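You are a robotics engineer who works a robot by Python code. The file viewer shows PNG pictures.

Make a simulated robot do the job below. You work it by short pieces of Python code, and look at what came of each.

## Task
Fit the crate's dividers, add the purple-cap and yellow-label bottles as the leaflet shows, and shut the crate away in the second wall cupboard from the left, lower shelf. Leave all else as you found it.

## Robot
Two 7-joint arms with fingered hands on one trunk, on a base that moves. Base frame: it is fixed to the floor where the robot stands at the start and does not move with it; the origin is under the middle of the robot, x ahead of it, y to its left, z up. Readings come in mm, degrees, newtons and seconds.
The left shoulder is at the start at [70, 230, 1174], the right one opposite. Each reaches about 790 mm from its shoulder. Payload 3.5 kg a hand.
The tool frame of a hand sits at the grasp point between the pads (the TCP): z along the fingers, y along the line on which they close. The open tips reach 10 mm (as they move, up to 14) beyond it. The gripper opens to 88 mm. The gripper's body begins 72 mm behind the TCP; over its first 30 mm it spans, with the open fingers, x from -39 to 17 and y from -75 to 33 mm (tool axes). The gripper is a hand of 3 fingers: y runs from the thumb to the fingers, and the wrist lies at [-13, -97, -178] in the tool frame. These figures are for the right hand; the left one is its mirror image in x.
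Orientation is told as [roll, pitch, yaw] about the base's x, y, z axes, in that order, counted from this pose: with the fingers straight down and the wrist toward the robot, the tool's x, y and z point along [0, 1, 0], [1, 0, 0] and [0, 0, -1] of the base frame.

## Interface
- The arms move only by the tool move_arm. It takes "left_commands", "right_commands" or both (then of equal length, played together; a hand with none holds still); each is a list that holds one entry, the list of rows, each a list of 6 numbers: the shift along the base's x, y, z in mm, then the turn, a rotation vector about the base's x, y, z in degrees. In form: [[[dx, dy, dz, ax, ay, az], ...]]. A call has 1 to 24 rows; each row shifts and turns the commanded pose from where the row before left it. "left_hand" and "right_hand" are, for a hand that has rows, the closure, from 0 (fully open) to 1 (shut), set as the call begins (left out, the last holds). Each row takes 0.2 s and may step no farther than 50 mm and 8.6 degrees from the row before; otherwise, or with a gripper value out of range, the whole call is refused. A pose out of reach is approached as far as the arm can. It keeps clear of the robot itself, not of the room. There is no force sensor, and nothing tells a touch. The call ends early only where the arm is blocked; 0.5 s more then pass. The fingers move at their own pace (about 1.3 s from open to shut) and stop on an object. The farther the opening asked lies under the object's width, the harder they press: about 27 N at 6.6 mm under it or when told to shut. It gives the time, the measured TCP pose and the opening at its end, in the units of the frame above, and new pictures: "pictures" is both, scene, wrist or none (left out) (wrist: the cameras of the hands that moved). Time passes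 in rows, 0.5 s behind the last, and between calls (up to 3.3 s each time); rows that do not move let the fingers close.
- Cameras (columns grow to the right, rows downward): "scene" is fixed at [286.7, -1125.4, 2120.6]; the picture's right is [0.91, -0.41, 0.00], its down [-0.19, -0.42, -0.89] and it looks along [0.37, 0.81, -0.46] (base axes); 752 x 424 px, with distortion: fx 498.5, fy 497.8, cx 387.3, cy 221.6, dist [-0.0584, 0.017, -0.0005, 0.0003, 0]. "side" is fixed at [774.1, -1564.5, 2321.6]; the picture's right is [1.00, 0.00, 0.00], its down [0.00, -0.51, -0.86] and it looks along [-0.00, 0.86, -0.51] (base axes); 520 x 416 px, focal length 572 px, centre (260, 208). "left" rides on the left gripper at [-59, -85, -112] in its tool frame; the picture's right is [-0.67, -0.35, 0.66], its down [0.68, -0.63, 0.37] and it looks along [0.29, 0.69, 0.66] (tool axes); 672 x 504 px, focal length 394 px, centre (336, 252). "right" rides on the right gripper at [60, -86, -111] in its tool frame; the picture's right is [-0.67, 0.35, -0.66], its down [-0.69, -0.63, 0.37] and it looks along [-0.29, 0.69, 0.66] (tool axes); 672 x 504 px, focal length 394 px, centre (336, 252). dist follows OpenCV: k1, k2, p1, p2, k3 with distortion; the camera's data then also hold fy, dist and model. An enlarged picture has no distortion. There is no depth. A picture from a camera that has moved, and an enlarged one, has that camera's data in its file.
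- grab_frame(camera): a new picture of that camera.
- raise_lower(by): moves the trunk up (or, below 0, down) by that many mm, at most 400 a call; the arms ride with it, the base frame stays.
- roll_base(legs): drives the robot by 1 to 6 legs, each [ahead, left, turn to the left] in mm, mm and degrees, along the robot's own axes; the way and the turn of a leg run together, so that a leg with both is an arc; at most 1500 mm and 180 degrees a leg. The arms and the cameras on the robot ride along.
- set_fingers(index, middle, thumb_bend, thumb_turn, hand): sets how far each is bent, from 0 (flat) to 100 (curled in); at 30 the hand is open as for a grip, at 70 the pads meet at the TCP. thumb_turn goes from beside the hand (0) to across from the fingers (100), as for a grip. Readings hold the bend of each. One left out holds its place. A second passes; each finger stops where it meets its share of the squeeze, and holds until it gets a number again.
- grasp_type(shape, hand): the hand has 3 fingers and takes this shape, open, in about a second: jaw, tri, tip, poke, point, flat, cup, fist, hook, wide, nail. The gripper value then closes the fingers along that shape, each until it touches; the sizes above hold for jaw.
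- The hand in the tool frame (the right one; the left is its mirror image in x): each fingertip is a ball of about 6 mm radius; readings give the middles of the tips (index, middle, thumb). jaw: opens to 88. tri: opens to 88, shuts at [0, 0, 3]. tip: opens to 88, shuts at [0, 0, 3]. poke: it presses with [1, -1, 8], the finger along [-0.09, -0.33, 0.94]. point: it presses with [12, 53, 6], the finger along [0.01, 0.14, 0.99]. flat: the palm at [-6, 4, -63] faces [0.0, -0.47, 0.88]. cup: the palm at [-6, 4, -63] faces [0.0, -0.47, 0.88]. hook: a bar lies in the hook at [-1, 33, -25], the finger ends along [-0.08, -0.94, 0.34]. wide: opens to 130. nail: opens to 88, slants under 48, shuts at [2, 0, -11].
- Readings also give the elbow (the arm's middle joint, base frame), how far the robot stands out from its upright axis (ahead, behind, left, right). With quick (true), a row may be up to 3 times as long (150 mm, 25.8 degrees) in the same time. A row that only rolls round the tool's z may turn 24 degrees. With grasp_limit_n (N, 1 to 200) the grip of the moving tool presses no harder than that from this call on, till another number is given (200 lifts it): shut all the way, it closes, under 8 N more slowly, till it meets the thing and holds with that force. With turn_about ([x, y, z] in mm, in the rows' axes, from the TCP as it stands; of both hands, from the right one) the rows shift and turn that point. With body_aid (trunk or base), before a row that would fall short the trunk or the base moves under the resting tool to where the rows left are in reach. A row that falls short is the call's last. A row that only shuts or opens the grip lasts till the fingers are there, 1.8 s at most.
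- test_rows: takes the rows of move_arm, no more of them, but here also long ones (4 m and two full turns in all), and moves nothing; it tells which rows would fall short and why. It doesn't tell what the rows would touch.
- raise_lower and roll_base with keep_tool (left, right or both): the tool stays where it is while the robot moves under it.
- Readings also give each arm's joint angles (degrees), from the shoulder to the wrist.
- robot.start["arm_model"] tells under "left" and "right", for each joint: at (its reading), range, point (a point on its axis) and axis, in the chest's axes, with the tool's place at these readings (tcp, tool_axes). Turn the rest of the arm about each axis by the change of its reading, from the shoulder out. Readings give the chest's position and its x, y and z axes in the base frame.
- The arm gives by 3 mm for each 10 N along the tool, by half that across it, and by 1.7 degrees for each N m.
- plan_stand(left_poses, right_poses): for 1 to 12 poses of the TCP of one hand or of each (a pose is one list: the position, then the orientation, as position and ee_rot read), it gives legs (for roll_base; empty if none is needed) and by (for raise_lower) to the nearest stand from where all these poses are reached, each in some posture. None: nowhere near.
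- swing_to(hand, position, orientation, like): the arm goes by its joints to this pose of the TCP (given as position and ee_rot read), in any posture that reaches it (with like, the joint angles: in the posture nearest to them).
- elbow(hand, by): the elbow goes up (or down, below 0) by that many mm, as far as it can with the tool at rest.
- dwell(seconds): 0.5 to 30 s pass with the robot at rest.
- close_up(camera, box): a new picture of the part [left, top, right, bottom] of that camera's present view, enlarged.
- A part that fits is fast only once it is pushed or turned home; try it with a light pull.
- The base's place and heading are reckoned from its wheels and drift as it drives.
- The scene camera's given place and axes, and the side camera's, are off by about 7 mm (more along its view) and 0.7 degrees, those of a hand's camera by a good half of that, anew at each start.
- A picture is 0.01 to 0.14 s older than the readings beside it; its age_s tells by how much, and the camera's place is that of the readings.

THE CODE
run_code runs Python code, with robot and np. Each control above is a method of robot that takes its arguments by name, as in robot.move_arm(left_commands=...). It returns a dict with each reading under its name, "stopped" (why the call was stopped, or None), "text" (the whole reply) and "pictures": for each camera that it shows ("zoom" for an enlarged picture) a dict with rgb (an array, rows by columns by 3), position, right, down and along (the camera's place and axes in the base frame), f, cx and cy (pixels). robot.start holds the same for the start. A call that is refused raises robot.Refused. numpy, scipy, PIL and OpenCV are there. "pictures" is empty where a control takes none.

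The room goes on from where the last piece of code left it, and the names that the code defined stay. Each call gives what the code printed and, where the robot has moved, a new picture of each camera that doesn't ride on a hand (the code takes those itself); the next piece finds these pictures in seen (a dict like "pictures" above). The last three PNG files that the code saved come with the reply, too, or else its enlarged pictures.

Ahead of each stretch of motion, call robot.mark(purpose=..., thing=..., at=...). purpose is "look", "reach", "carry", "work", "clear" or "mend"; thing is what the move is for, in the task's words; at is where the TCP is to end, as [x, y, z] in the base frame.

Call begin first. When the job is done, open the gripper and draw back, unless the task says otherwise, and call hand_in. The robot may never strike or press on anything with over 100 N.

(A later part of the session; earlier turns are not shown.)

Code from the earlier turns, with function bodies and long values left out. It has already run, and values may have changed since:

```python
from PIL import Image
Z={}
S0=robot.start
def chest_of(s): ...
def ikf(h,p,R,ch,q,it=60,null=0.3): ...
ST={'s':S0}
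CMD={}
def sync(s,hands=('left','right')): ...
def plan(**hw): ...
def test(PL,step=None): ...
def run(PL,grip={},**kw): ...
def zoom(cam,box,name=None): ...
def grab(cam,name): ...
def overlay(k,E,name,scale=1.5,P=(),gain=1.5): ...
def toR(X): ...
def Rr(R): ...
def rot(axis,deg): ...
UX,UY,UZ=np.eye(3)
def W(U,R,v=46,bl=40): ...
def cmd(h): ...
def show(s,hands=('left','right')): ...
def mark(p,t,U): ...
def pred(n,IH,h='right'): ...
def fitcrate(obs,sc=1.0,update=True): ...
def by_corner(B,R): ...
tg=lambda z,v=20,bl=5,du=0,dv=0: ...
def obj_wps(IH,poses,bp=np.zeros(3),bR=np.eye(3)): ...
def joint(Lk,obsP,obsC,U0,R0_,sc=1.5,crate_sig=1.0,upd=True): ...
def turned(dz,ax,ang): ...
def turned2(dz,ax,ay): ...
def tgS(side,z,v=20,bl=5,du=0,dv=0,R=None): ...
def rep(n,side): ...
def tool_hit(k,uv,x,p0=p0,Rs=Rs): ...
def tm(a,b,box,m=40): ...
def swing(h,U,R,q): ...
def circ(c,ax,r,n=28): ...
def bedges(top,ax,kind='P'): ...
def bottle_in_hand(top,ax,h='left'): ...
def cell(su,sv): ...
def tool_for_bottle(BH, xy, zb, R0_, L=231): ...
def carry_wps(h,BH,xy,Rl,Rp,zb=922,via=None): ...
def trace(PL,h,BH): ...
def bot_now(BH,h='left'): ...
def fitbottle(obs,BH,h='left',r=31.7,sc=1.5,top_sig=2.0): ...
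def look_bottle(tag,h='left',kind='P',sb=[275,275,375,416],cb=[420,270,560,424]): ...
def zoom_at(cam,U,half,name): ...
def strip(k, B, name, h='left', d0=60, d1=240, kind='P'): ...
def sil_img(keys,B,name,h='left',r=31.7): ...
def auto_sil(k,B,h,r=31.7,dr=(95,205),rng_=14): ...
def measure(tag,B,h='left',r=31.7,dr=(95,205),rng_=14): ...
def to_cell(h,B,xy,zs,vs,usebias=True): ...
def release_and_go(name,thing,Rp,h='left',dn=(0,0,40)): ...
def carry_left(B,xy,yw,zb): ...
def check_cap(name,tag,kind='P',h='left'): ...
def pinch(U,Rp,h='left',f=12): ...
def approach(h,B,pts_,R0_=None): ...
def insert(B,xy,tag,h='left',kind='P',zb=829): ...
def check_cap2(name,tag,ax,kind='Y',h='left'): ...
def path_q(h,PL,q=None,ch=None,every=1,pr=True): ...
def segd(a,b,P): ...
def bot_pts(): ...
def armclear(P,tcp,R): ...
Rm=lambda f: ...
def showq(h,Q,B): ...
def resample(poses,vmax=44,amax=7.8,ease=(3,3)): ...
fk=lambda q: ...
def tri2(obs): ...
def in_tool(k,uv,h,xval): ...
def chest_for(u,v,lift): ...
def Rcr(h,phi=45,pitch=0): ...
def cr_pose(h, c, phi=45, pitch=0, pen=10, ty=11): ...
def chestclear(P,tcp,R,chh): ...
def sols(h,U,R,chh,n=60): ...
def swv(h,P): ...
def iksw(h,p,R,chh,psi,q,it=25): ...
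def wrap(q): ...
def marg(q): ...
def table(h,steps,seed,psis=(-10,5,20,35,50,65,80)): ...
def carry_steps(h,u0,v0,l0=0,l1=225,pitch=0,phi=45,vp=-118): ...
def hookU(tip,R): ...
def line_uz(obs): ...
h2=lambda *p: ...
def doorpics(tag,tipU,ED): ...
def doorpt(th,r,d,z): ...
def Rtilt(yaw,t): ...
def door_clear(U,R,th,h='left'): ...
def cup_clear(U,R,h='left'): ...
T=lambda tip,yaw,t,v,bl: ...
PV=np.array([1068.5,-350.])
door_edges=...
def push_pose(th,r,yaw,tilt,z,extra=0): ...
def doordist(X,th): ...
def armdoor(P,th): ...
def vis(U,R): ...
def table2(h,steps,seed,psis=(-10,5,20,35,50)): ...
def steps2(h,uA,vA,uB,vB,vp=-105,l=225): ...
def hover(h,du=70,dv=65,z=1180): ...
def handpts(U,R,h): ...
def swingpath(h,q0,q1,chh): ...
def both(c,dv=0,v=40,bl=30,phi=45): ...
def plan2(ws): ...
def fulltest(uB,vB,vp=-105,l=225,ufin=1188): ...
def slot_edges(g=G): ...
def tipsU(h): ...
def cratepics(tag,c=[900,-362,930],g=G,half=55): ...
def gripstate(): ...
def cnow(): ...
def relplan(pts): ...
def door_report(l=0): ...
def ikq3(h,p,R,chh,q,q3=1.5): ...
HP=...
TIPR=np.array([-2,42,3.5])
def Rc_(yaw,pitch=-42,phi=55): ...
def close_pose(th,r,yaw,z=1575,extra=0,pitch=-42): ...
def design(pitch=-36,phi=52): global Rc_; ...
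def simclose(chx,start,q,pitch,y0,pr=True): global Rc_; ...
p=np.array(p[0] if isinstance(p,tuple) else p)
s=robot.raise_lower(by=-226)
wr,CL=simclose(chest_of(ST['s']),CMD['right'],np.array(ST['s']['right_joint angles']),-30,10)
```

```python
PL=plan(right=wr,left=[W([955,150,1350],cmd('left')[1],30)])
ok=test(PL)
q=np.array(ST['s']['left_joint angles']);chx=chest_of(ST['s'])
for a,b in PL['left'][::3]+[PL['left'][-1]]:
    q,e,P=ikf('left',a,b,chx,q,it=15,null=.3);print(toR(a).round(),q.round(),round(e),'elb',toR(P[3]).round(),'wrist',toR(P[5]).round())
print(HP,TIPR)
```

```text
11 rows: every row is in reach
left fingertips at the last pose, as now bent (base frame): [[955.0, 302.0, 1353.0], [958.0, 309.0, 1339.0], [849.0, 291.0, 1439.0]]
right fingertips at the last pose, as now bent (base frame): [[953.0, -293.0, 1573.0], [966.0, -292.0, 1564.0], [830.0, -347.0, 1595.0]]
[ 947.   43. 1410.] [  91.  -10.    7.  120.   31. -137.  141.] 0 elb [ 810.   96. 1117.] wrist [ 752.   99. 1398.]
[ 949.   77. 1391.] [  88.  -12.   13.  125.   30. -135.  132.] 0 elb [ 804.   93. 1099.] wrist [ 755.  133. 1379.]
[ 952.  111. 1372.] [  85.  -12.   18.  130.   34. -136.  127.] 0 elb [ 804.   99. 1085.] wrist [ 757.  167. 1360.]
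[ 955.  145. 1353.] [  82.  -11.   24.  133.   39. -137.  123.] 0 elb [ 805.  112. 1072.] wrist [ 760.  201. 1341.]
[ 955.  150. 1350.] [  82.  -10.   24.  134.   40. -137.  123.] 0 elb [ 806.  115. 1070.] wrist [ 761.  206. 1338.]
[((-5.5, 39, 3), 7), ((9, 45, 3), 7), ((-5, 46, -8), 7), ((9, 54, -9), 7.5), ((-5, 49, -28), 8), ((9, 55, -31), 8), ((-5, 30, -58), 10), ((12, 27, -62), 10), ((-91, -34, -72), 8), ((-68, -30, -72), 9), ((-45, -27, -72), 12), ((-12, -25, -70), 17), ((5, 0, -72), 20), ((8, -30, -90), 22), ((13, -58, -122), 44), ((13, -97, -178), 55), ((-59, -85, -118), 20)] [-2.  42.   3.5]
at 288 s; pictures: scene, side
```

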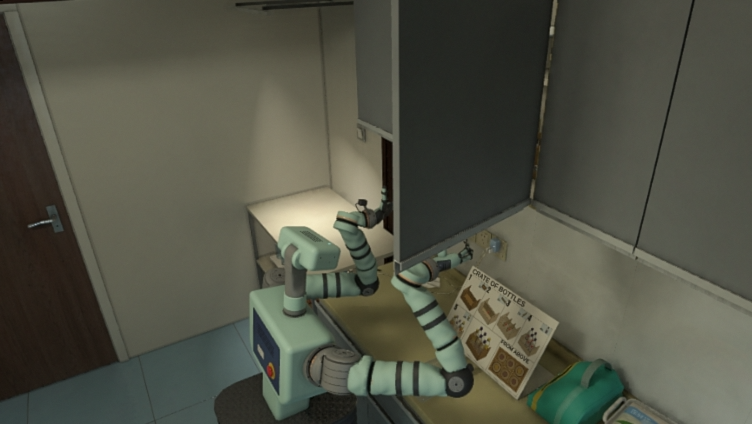

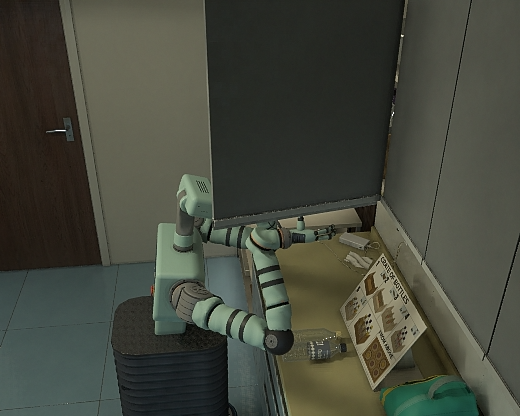

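```python
cl=[round(door_clear(toR(a),Rr(b),100,'right').min()) for a,b in PL['right']];print(cl)
if ok and min(cl)>=20:
    mark('reach','cupboard door',toR(PL['right'][-1][0]))
    s=run(PL,pictures='wrist')
    print(s['chest position'])
    grab('right','cr1');Image.fromarray(np.clip(Z['cr1']['rgb']*1.6,0,255).astype(np.uint8)).save('a1.png')
    door_report()
```

```text
[130, 95, 65, 44, 41, 56, 56, 46, 33, 27, 26]
right at [ 878.3 -399.1 1552.6] z [0.388 0.869 0.307] y [ 0.779 -0.487  0.394] gap 120.7 err [ 1.  -1.8 -1.5] [-0.1  0.   0. ] 
   q [74.0, 63.6, 35.5, 94.5, 98.6, -79.5, 103.5] elbow [ 743.6 -467.9 1166.6] tips [[5.5, 38.8, 2.7], [-9.1, 46.2, 4.8], [91.0, -34.1, -72.4]] bend [40.0, 34.0, 14.0, 3.0]
left at [ 957.9  152.  1347.2] z [ 0.708 -0.706 -0.003] y [ 0.706  0.708 -0.003] gap 121.2 err [ 2.9  2.  -2.8] [ 0.1  0.1 -0.1] 
   q [75.4, 8.3, 12.9, 133.6, 57.3, -140.4, 147.0] elbow [ 825.3  210.  1055.9] tips [[-5.1, 39.3, 3.8], [8.8, 46.3, 2.5], [-90.9, -34.0, -73.2]] bend [39.0, 34.0, 15.0, 3.0]
[480.1, 58.9, 1148.1]
right psi 34 door clearance 48 elbow [ 744. -467. 1165.] wrist [ 736. -506. 1449.]
left psi -2
at 291 s; pictures: scene, side, a1.png
```

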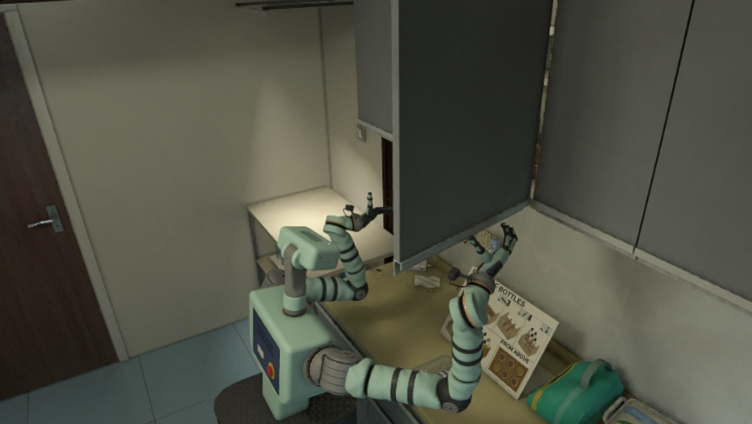

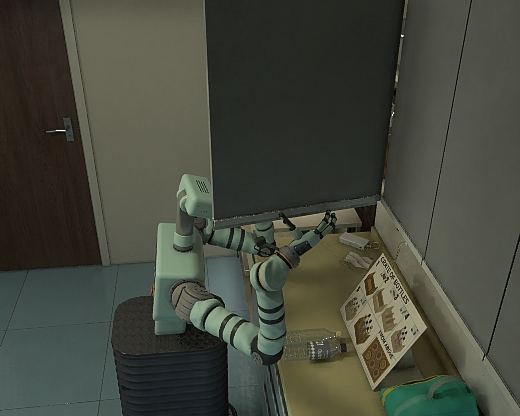

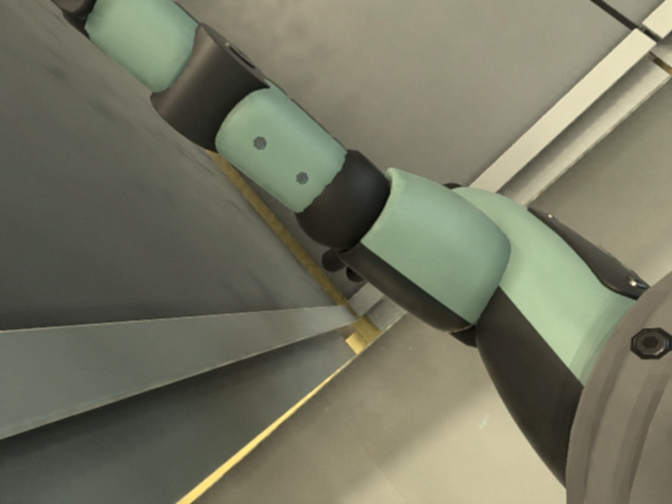

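```python
ws=[]
for th,r,yw,v in CL:
    U,R,d=close_pose(th,r,yw,1570,pitch=-30);ws.append(W(U,R,v,12))
PL=plan(right=ws);ok=test(PL)
if ok:
    mark('work','cupboard door',toR(PL['right'][-1][0]))
    s=run(PL)
    print(tipsU('right'))
    grab('right','cr2');overlay('cr2',door_edges(0),'a1.png',scale=1.5,gain=1.3)
    zoom_at('scene',[1067,-20,1580],55,'zs1');overlay('zs1',door_edges(0),'a2.png',scale=1.5,gain=1.4)
    zoom_at('side',[1067,-20,1580],55,'zd1');overlay('zd1',door_edges(0),'a3.png',scale=1.5,gain=1.4)
```

```text
27 rows: every row is in reach
right fingertips at the last pose, as now bent (base frame): [[1058.0, 26.0, 1573.0], [1068.0, 18.0, 1564.0], [932.0, 70.0, 1595.0]]
right at [1042.   -78.8 1552.3] z [0.88  0.36  0.309] y [ 0.227 -0.891  0.392] gap 120.4 err [-0.4  0.6 -1.8] [ 0.1 -0.  -0.6] 
   q [106.1, 30.5, -28.4, 87.5, 10.6, -95.8, 153.2] elbow [ 840.4 -252.  1242.2] tips [[5.5, 38.8, 2.7], [-8.0, 46.1, 3.5], [91.0, -34.1, -72.4]] bend [40.0, 34.0, 14.0, 3.0]
[array([1050.9, -110.9, 1573.1]), array([1058.9, -120.9, 1564.5]), array([ 932.6,  -49.5, 1595.4])]
at 298 s; pictures: scene, side, a1.png, a2.png, a3.png
```

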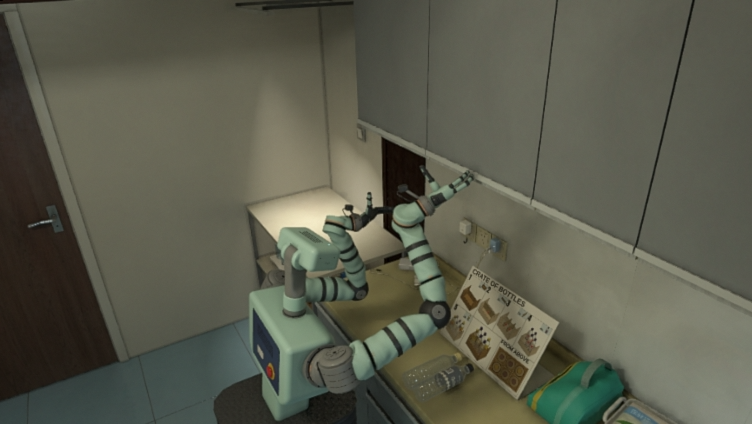

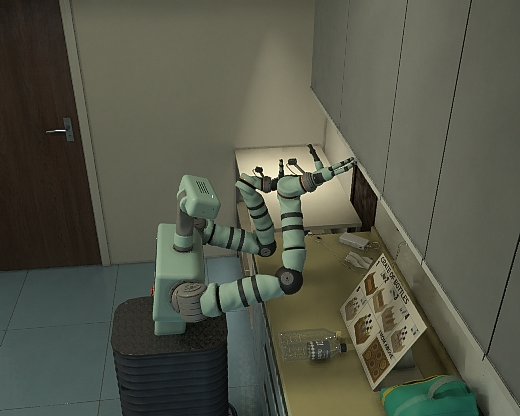

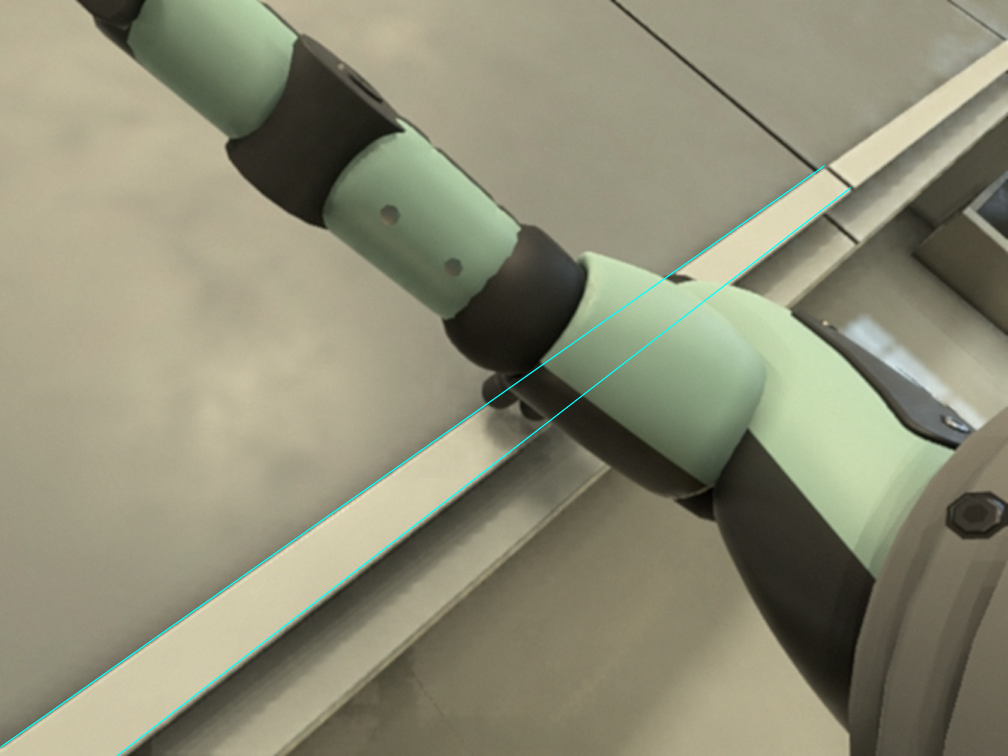

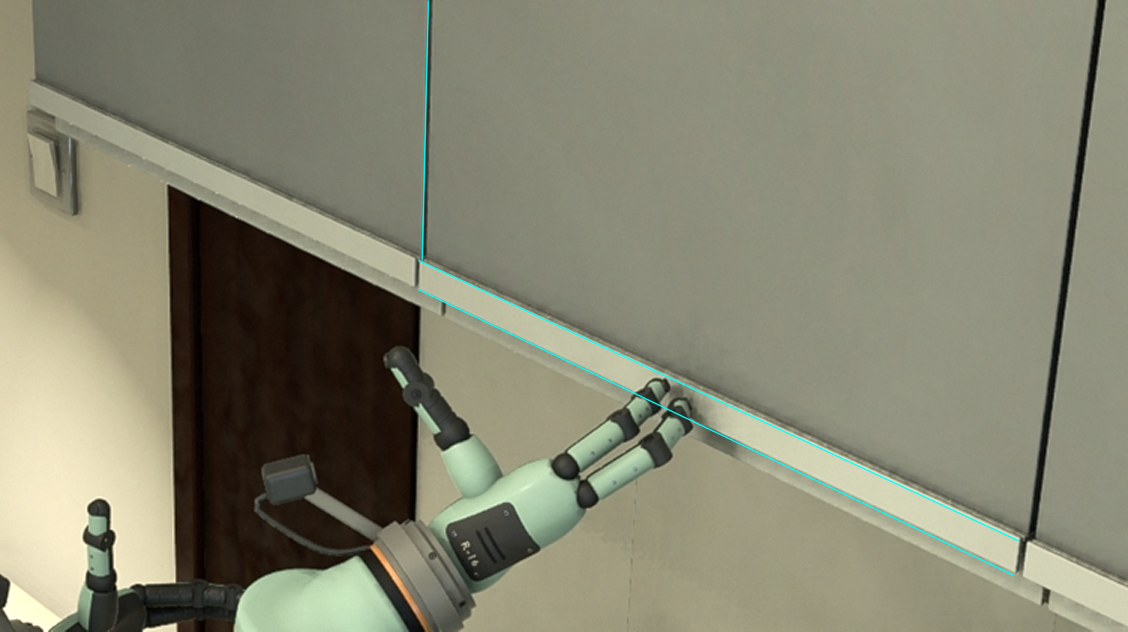

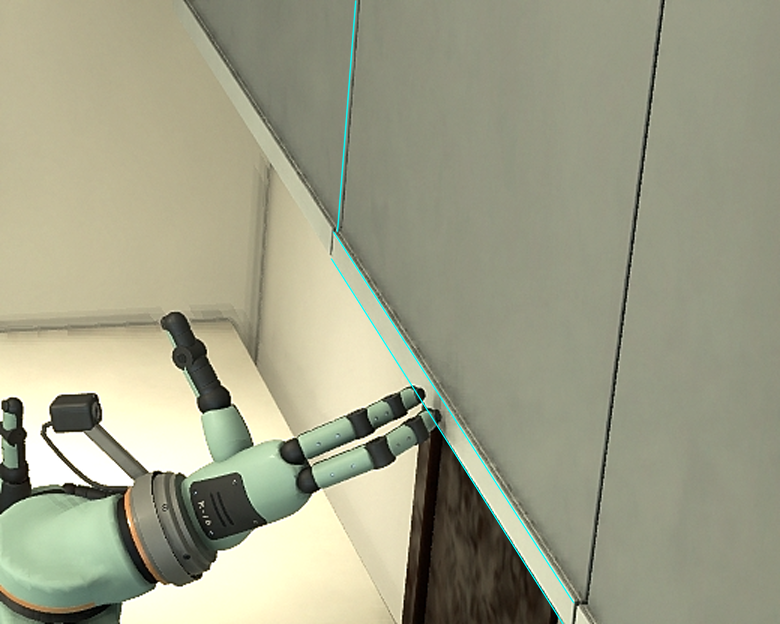

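```python
zoom('right',[490,75,630,180],'zr2');Image.fromarray(Z['zr2']['rgb']).resize((1008,756),Image.BICUBIC).save('a1.png')
zoom_at('side',[1067,117,1570],22,'zd2');Image.fromarray(Z['zd2']['rgb']).resize((780,624),Image.BICUBIC).save('a2.png')
zoom_at('scene',[1067,117,1570],22,'zs2');Image.fromarray(Z['zs2']['rgb']).resize((1128,636),Image.BICUBIC).save('a3.png')
```

```text
at 298 s; pictures: a1.png, a2.png, a3.png
```

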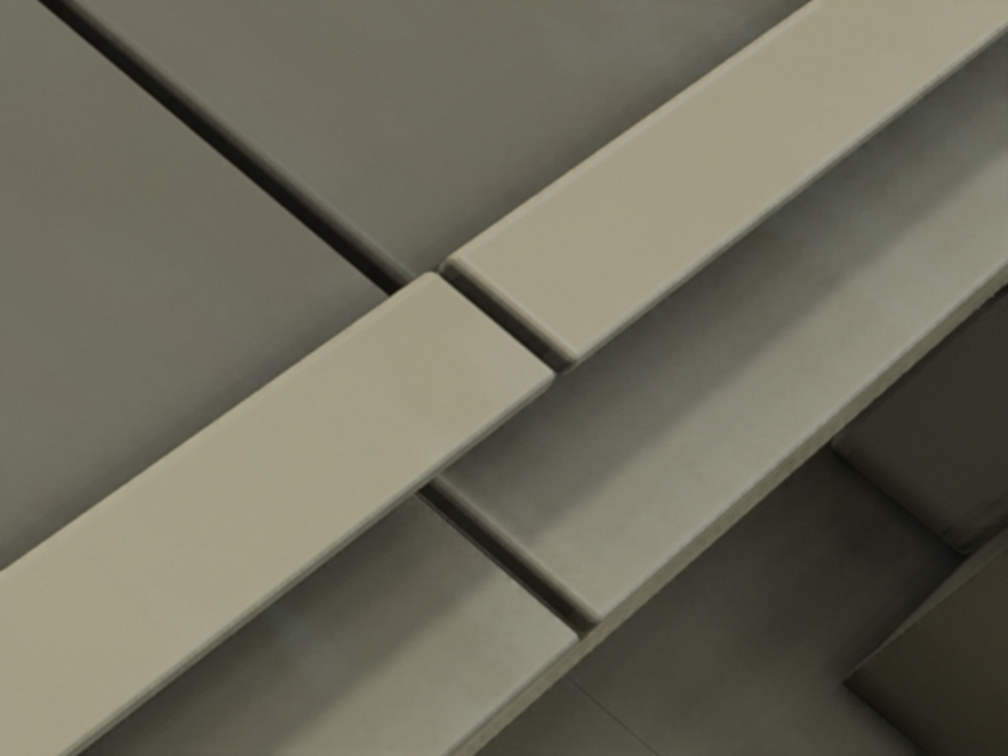

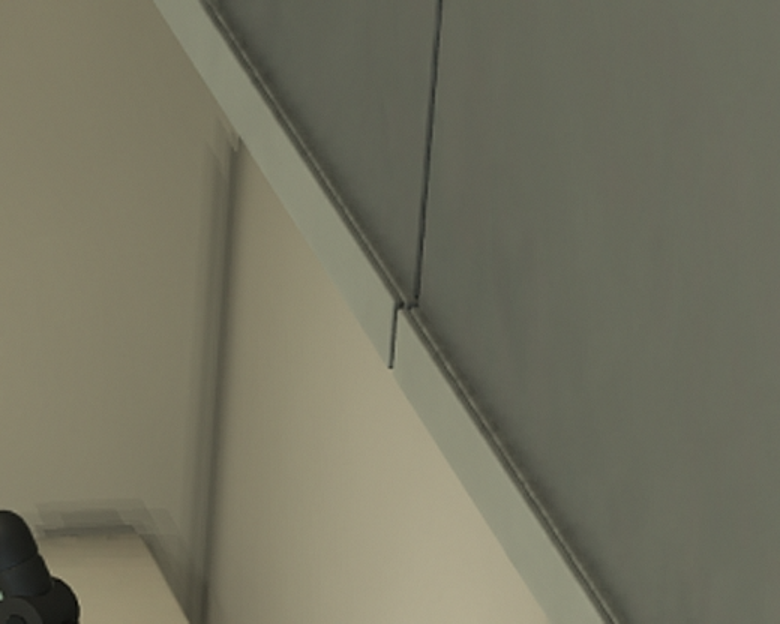

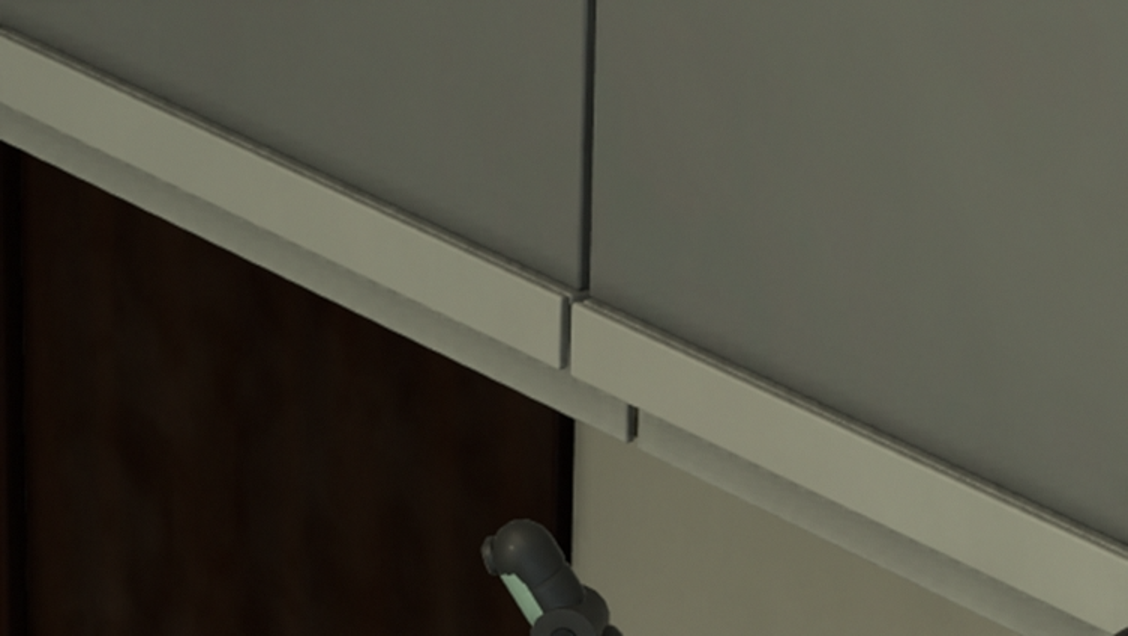

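```python
U0,R0=cmd('right')
PL=plan(right=[W(U0+[-45,-10,-12],R0,30,25),W([945,-135,1425],rot(UZ,-20)@Rcr('right',48,-10),42)])
ok=test(PL)
print([round(door_clear(toR(a),Rr(b),0,'right').min()) for a,b in PL['right']])
if ok:
    mark('clear','cupboard door',toR(PL['right'][-1][0]))
    s=run(PL)
    zoom_at('side',[1067,117,1570],22,'zd3');Image.fromarray(Z['zd3']['rgb']).resize((780,624),Image.BICUBIC).save('a1.png')
    grab('scene','fsc2');grab('side','fsd2')
    Image.fromarray(np.vstack([S0['pictures']['scene']['rgb'],Z['fsc2']['rgb']])).resize((1128,1272),Image.BICUBIC).save('a2.png')
    Image.fromarray(np.hstack([S0['pictures']['side']['rgb'],Z['fsd2']['rgb']])).resize((1560,624),Image.BICUBIC).save('a3.png')
```

```text
6 rows: every row is in reach
right fingertips at the last pose, as now bent (base frame): [[979.0, -41.0, 1434.0], [985.0, -47.0, 1422.0], [862.0, -22.0, 1500.0]]
[12, 40, 68, 99, 134, 150]
right at [ 947.5 -135.7 1423.5] z [0.875 0.471 0.116] y [ 0.456 -0.88   0.131] gap 120.4 err [ 2.5 -0.7 -1.5] [-0.1 -0.  -0.2] 
   q [86.5, 11.5, -1.9, 126.8, 30.9, -137.3, 148.6] elbow [ 844.  -204.3 1118.6] tips [[5.5, 38.8, 2.7], [-9.0, 45.9, 2.9], [91.0, -34.1, -72.4]] bend [40.0, 34.0, 14.0, 3.0]
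at 300 s; pictures: scene, side, a1.png, a2.png, a3.png
```

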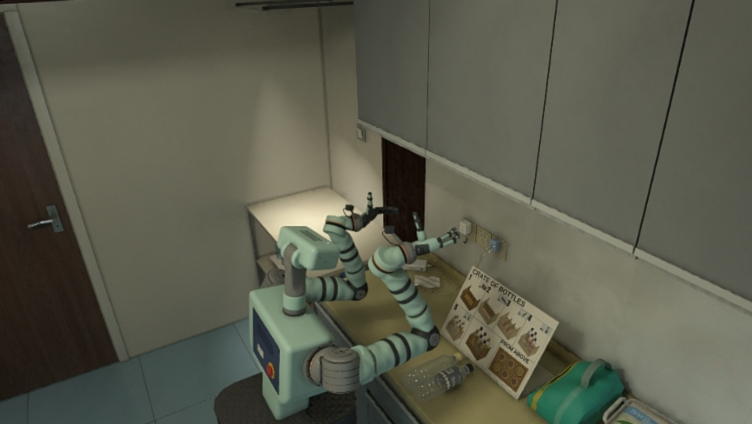

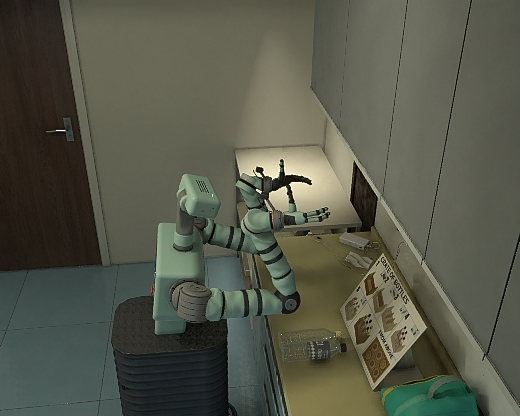

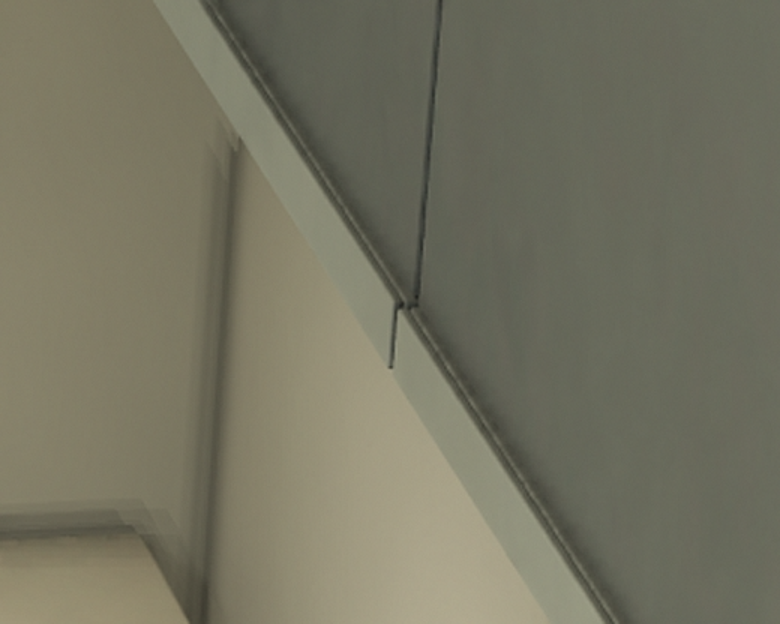

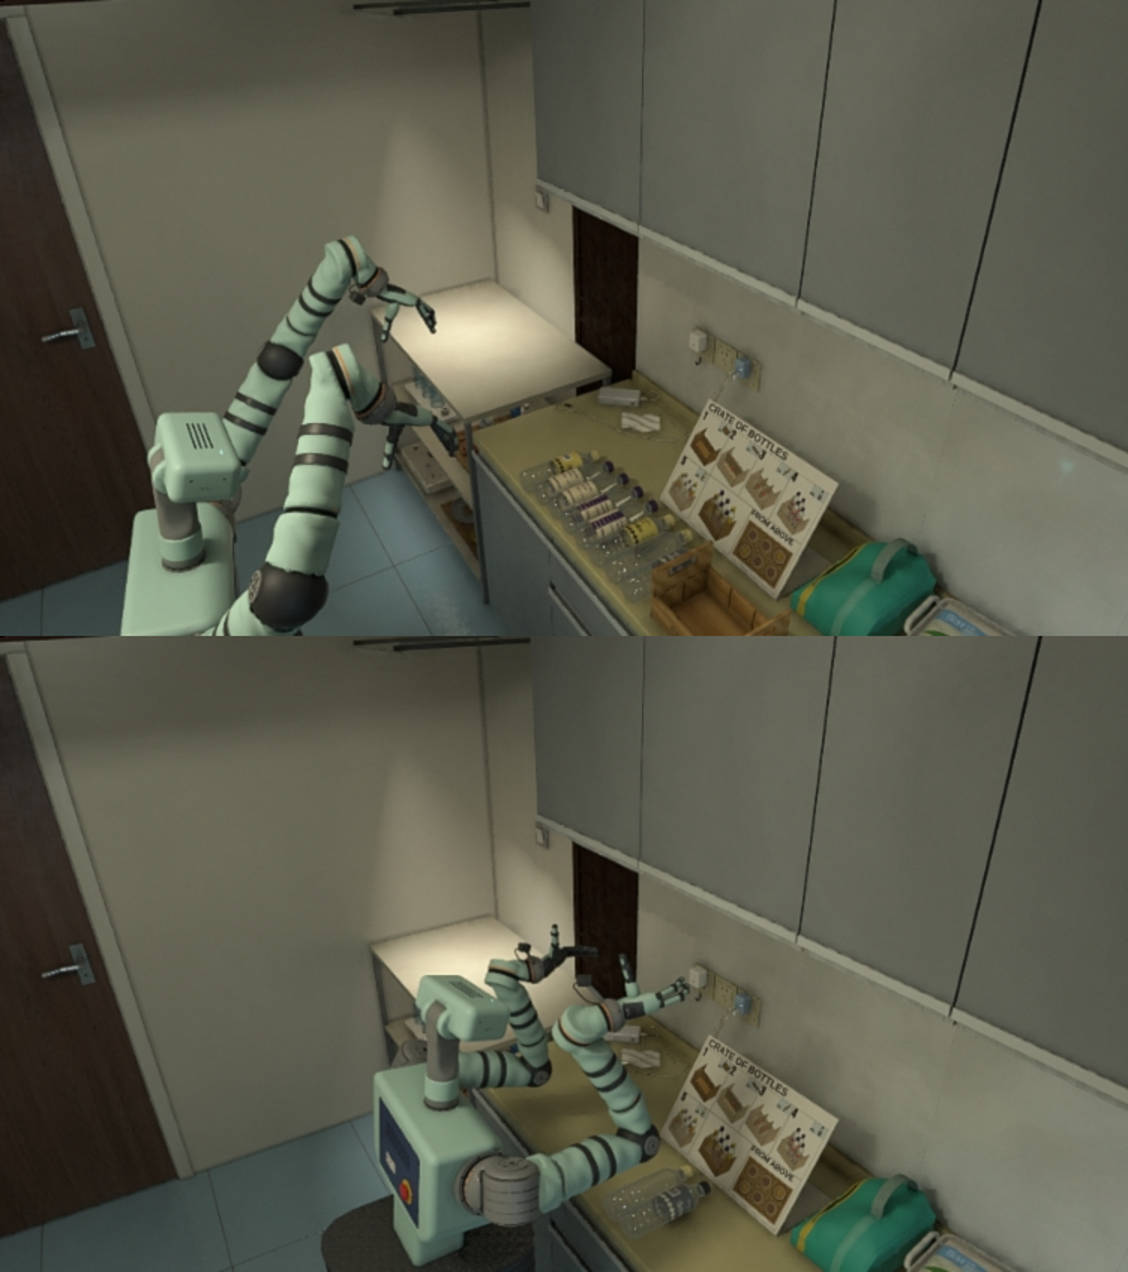

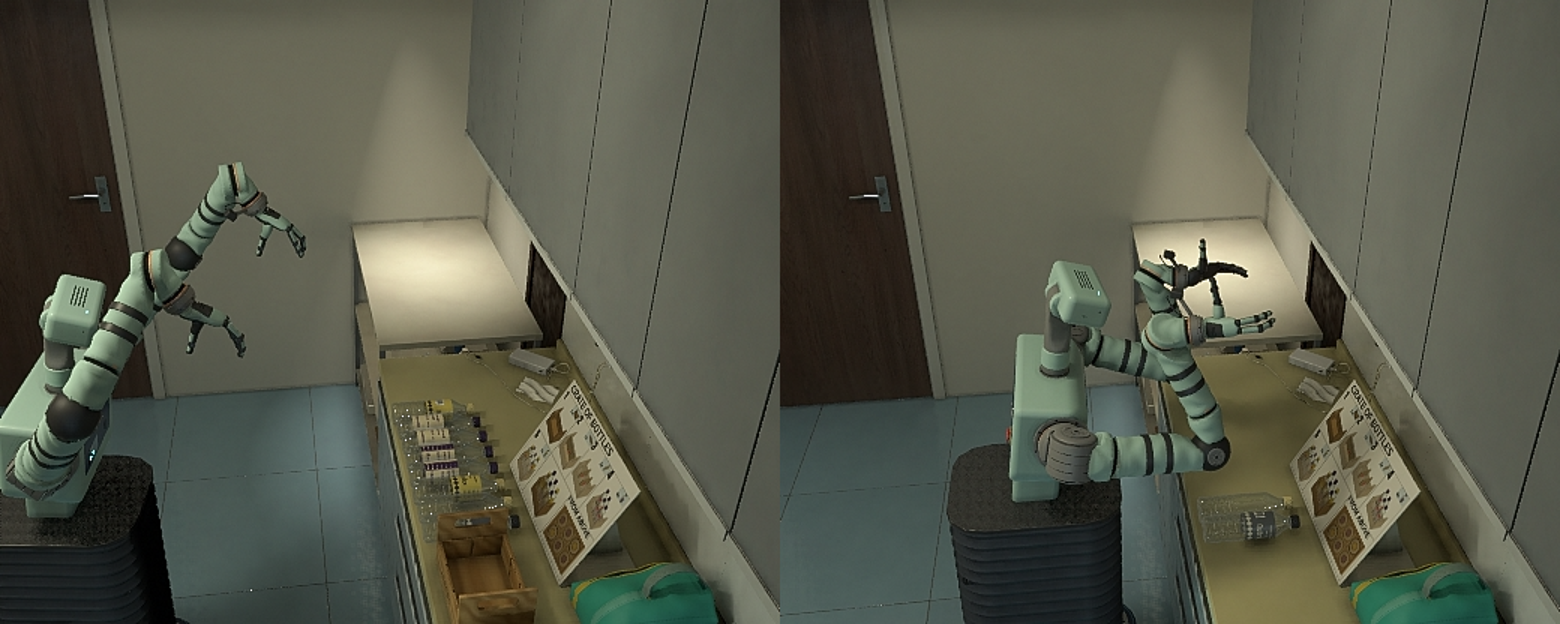

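Request:
hand_in()

```text
Handed in.
```

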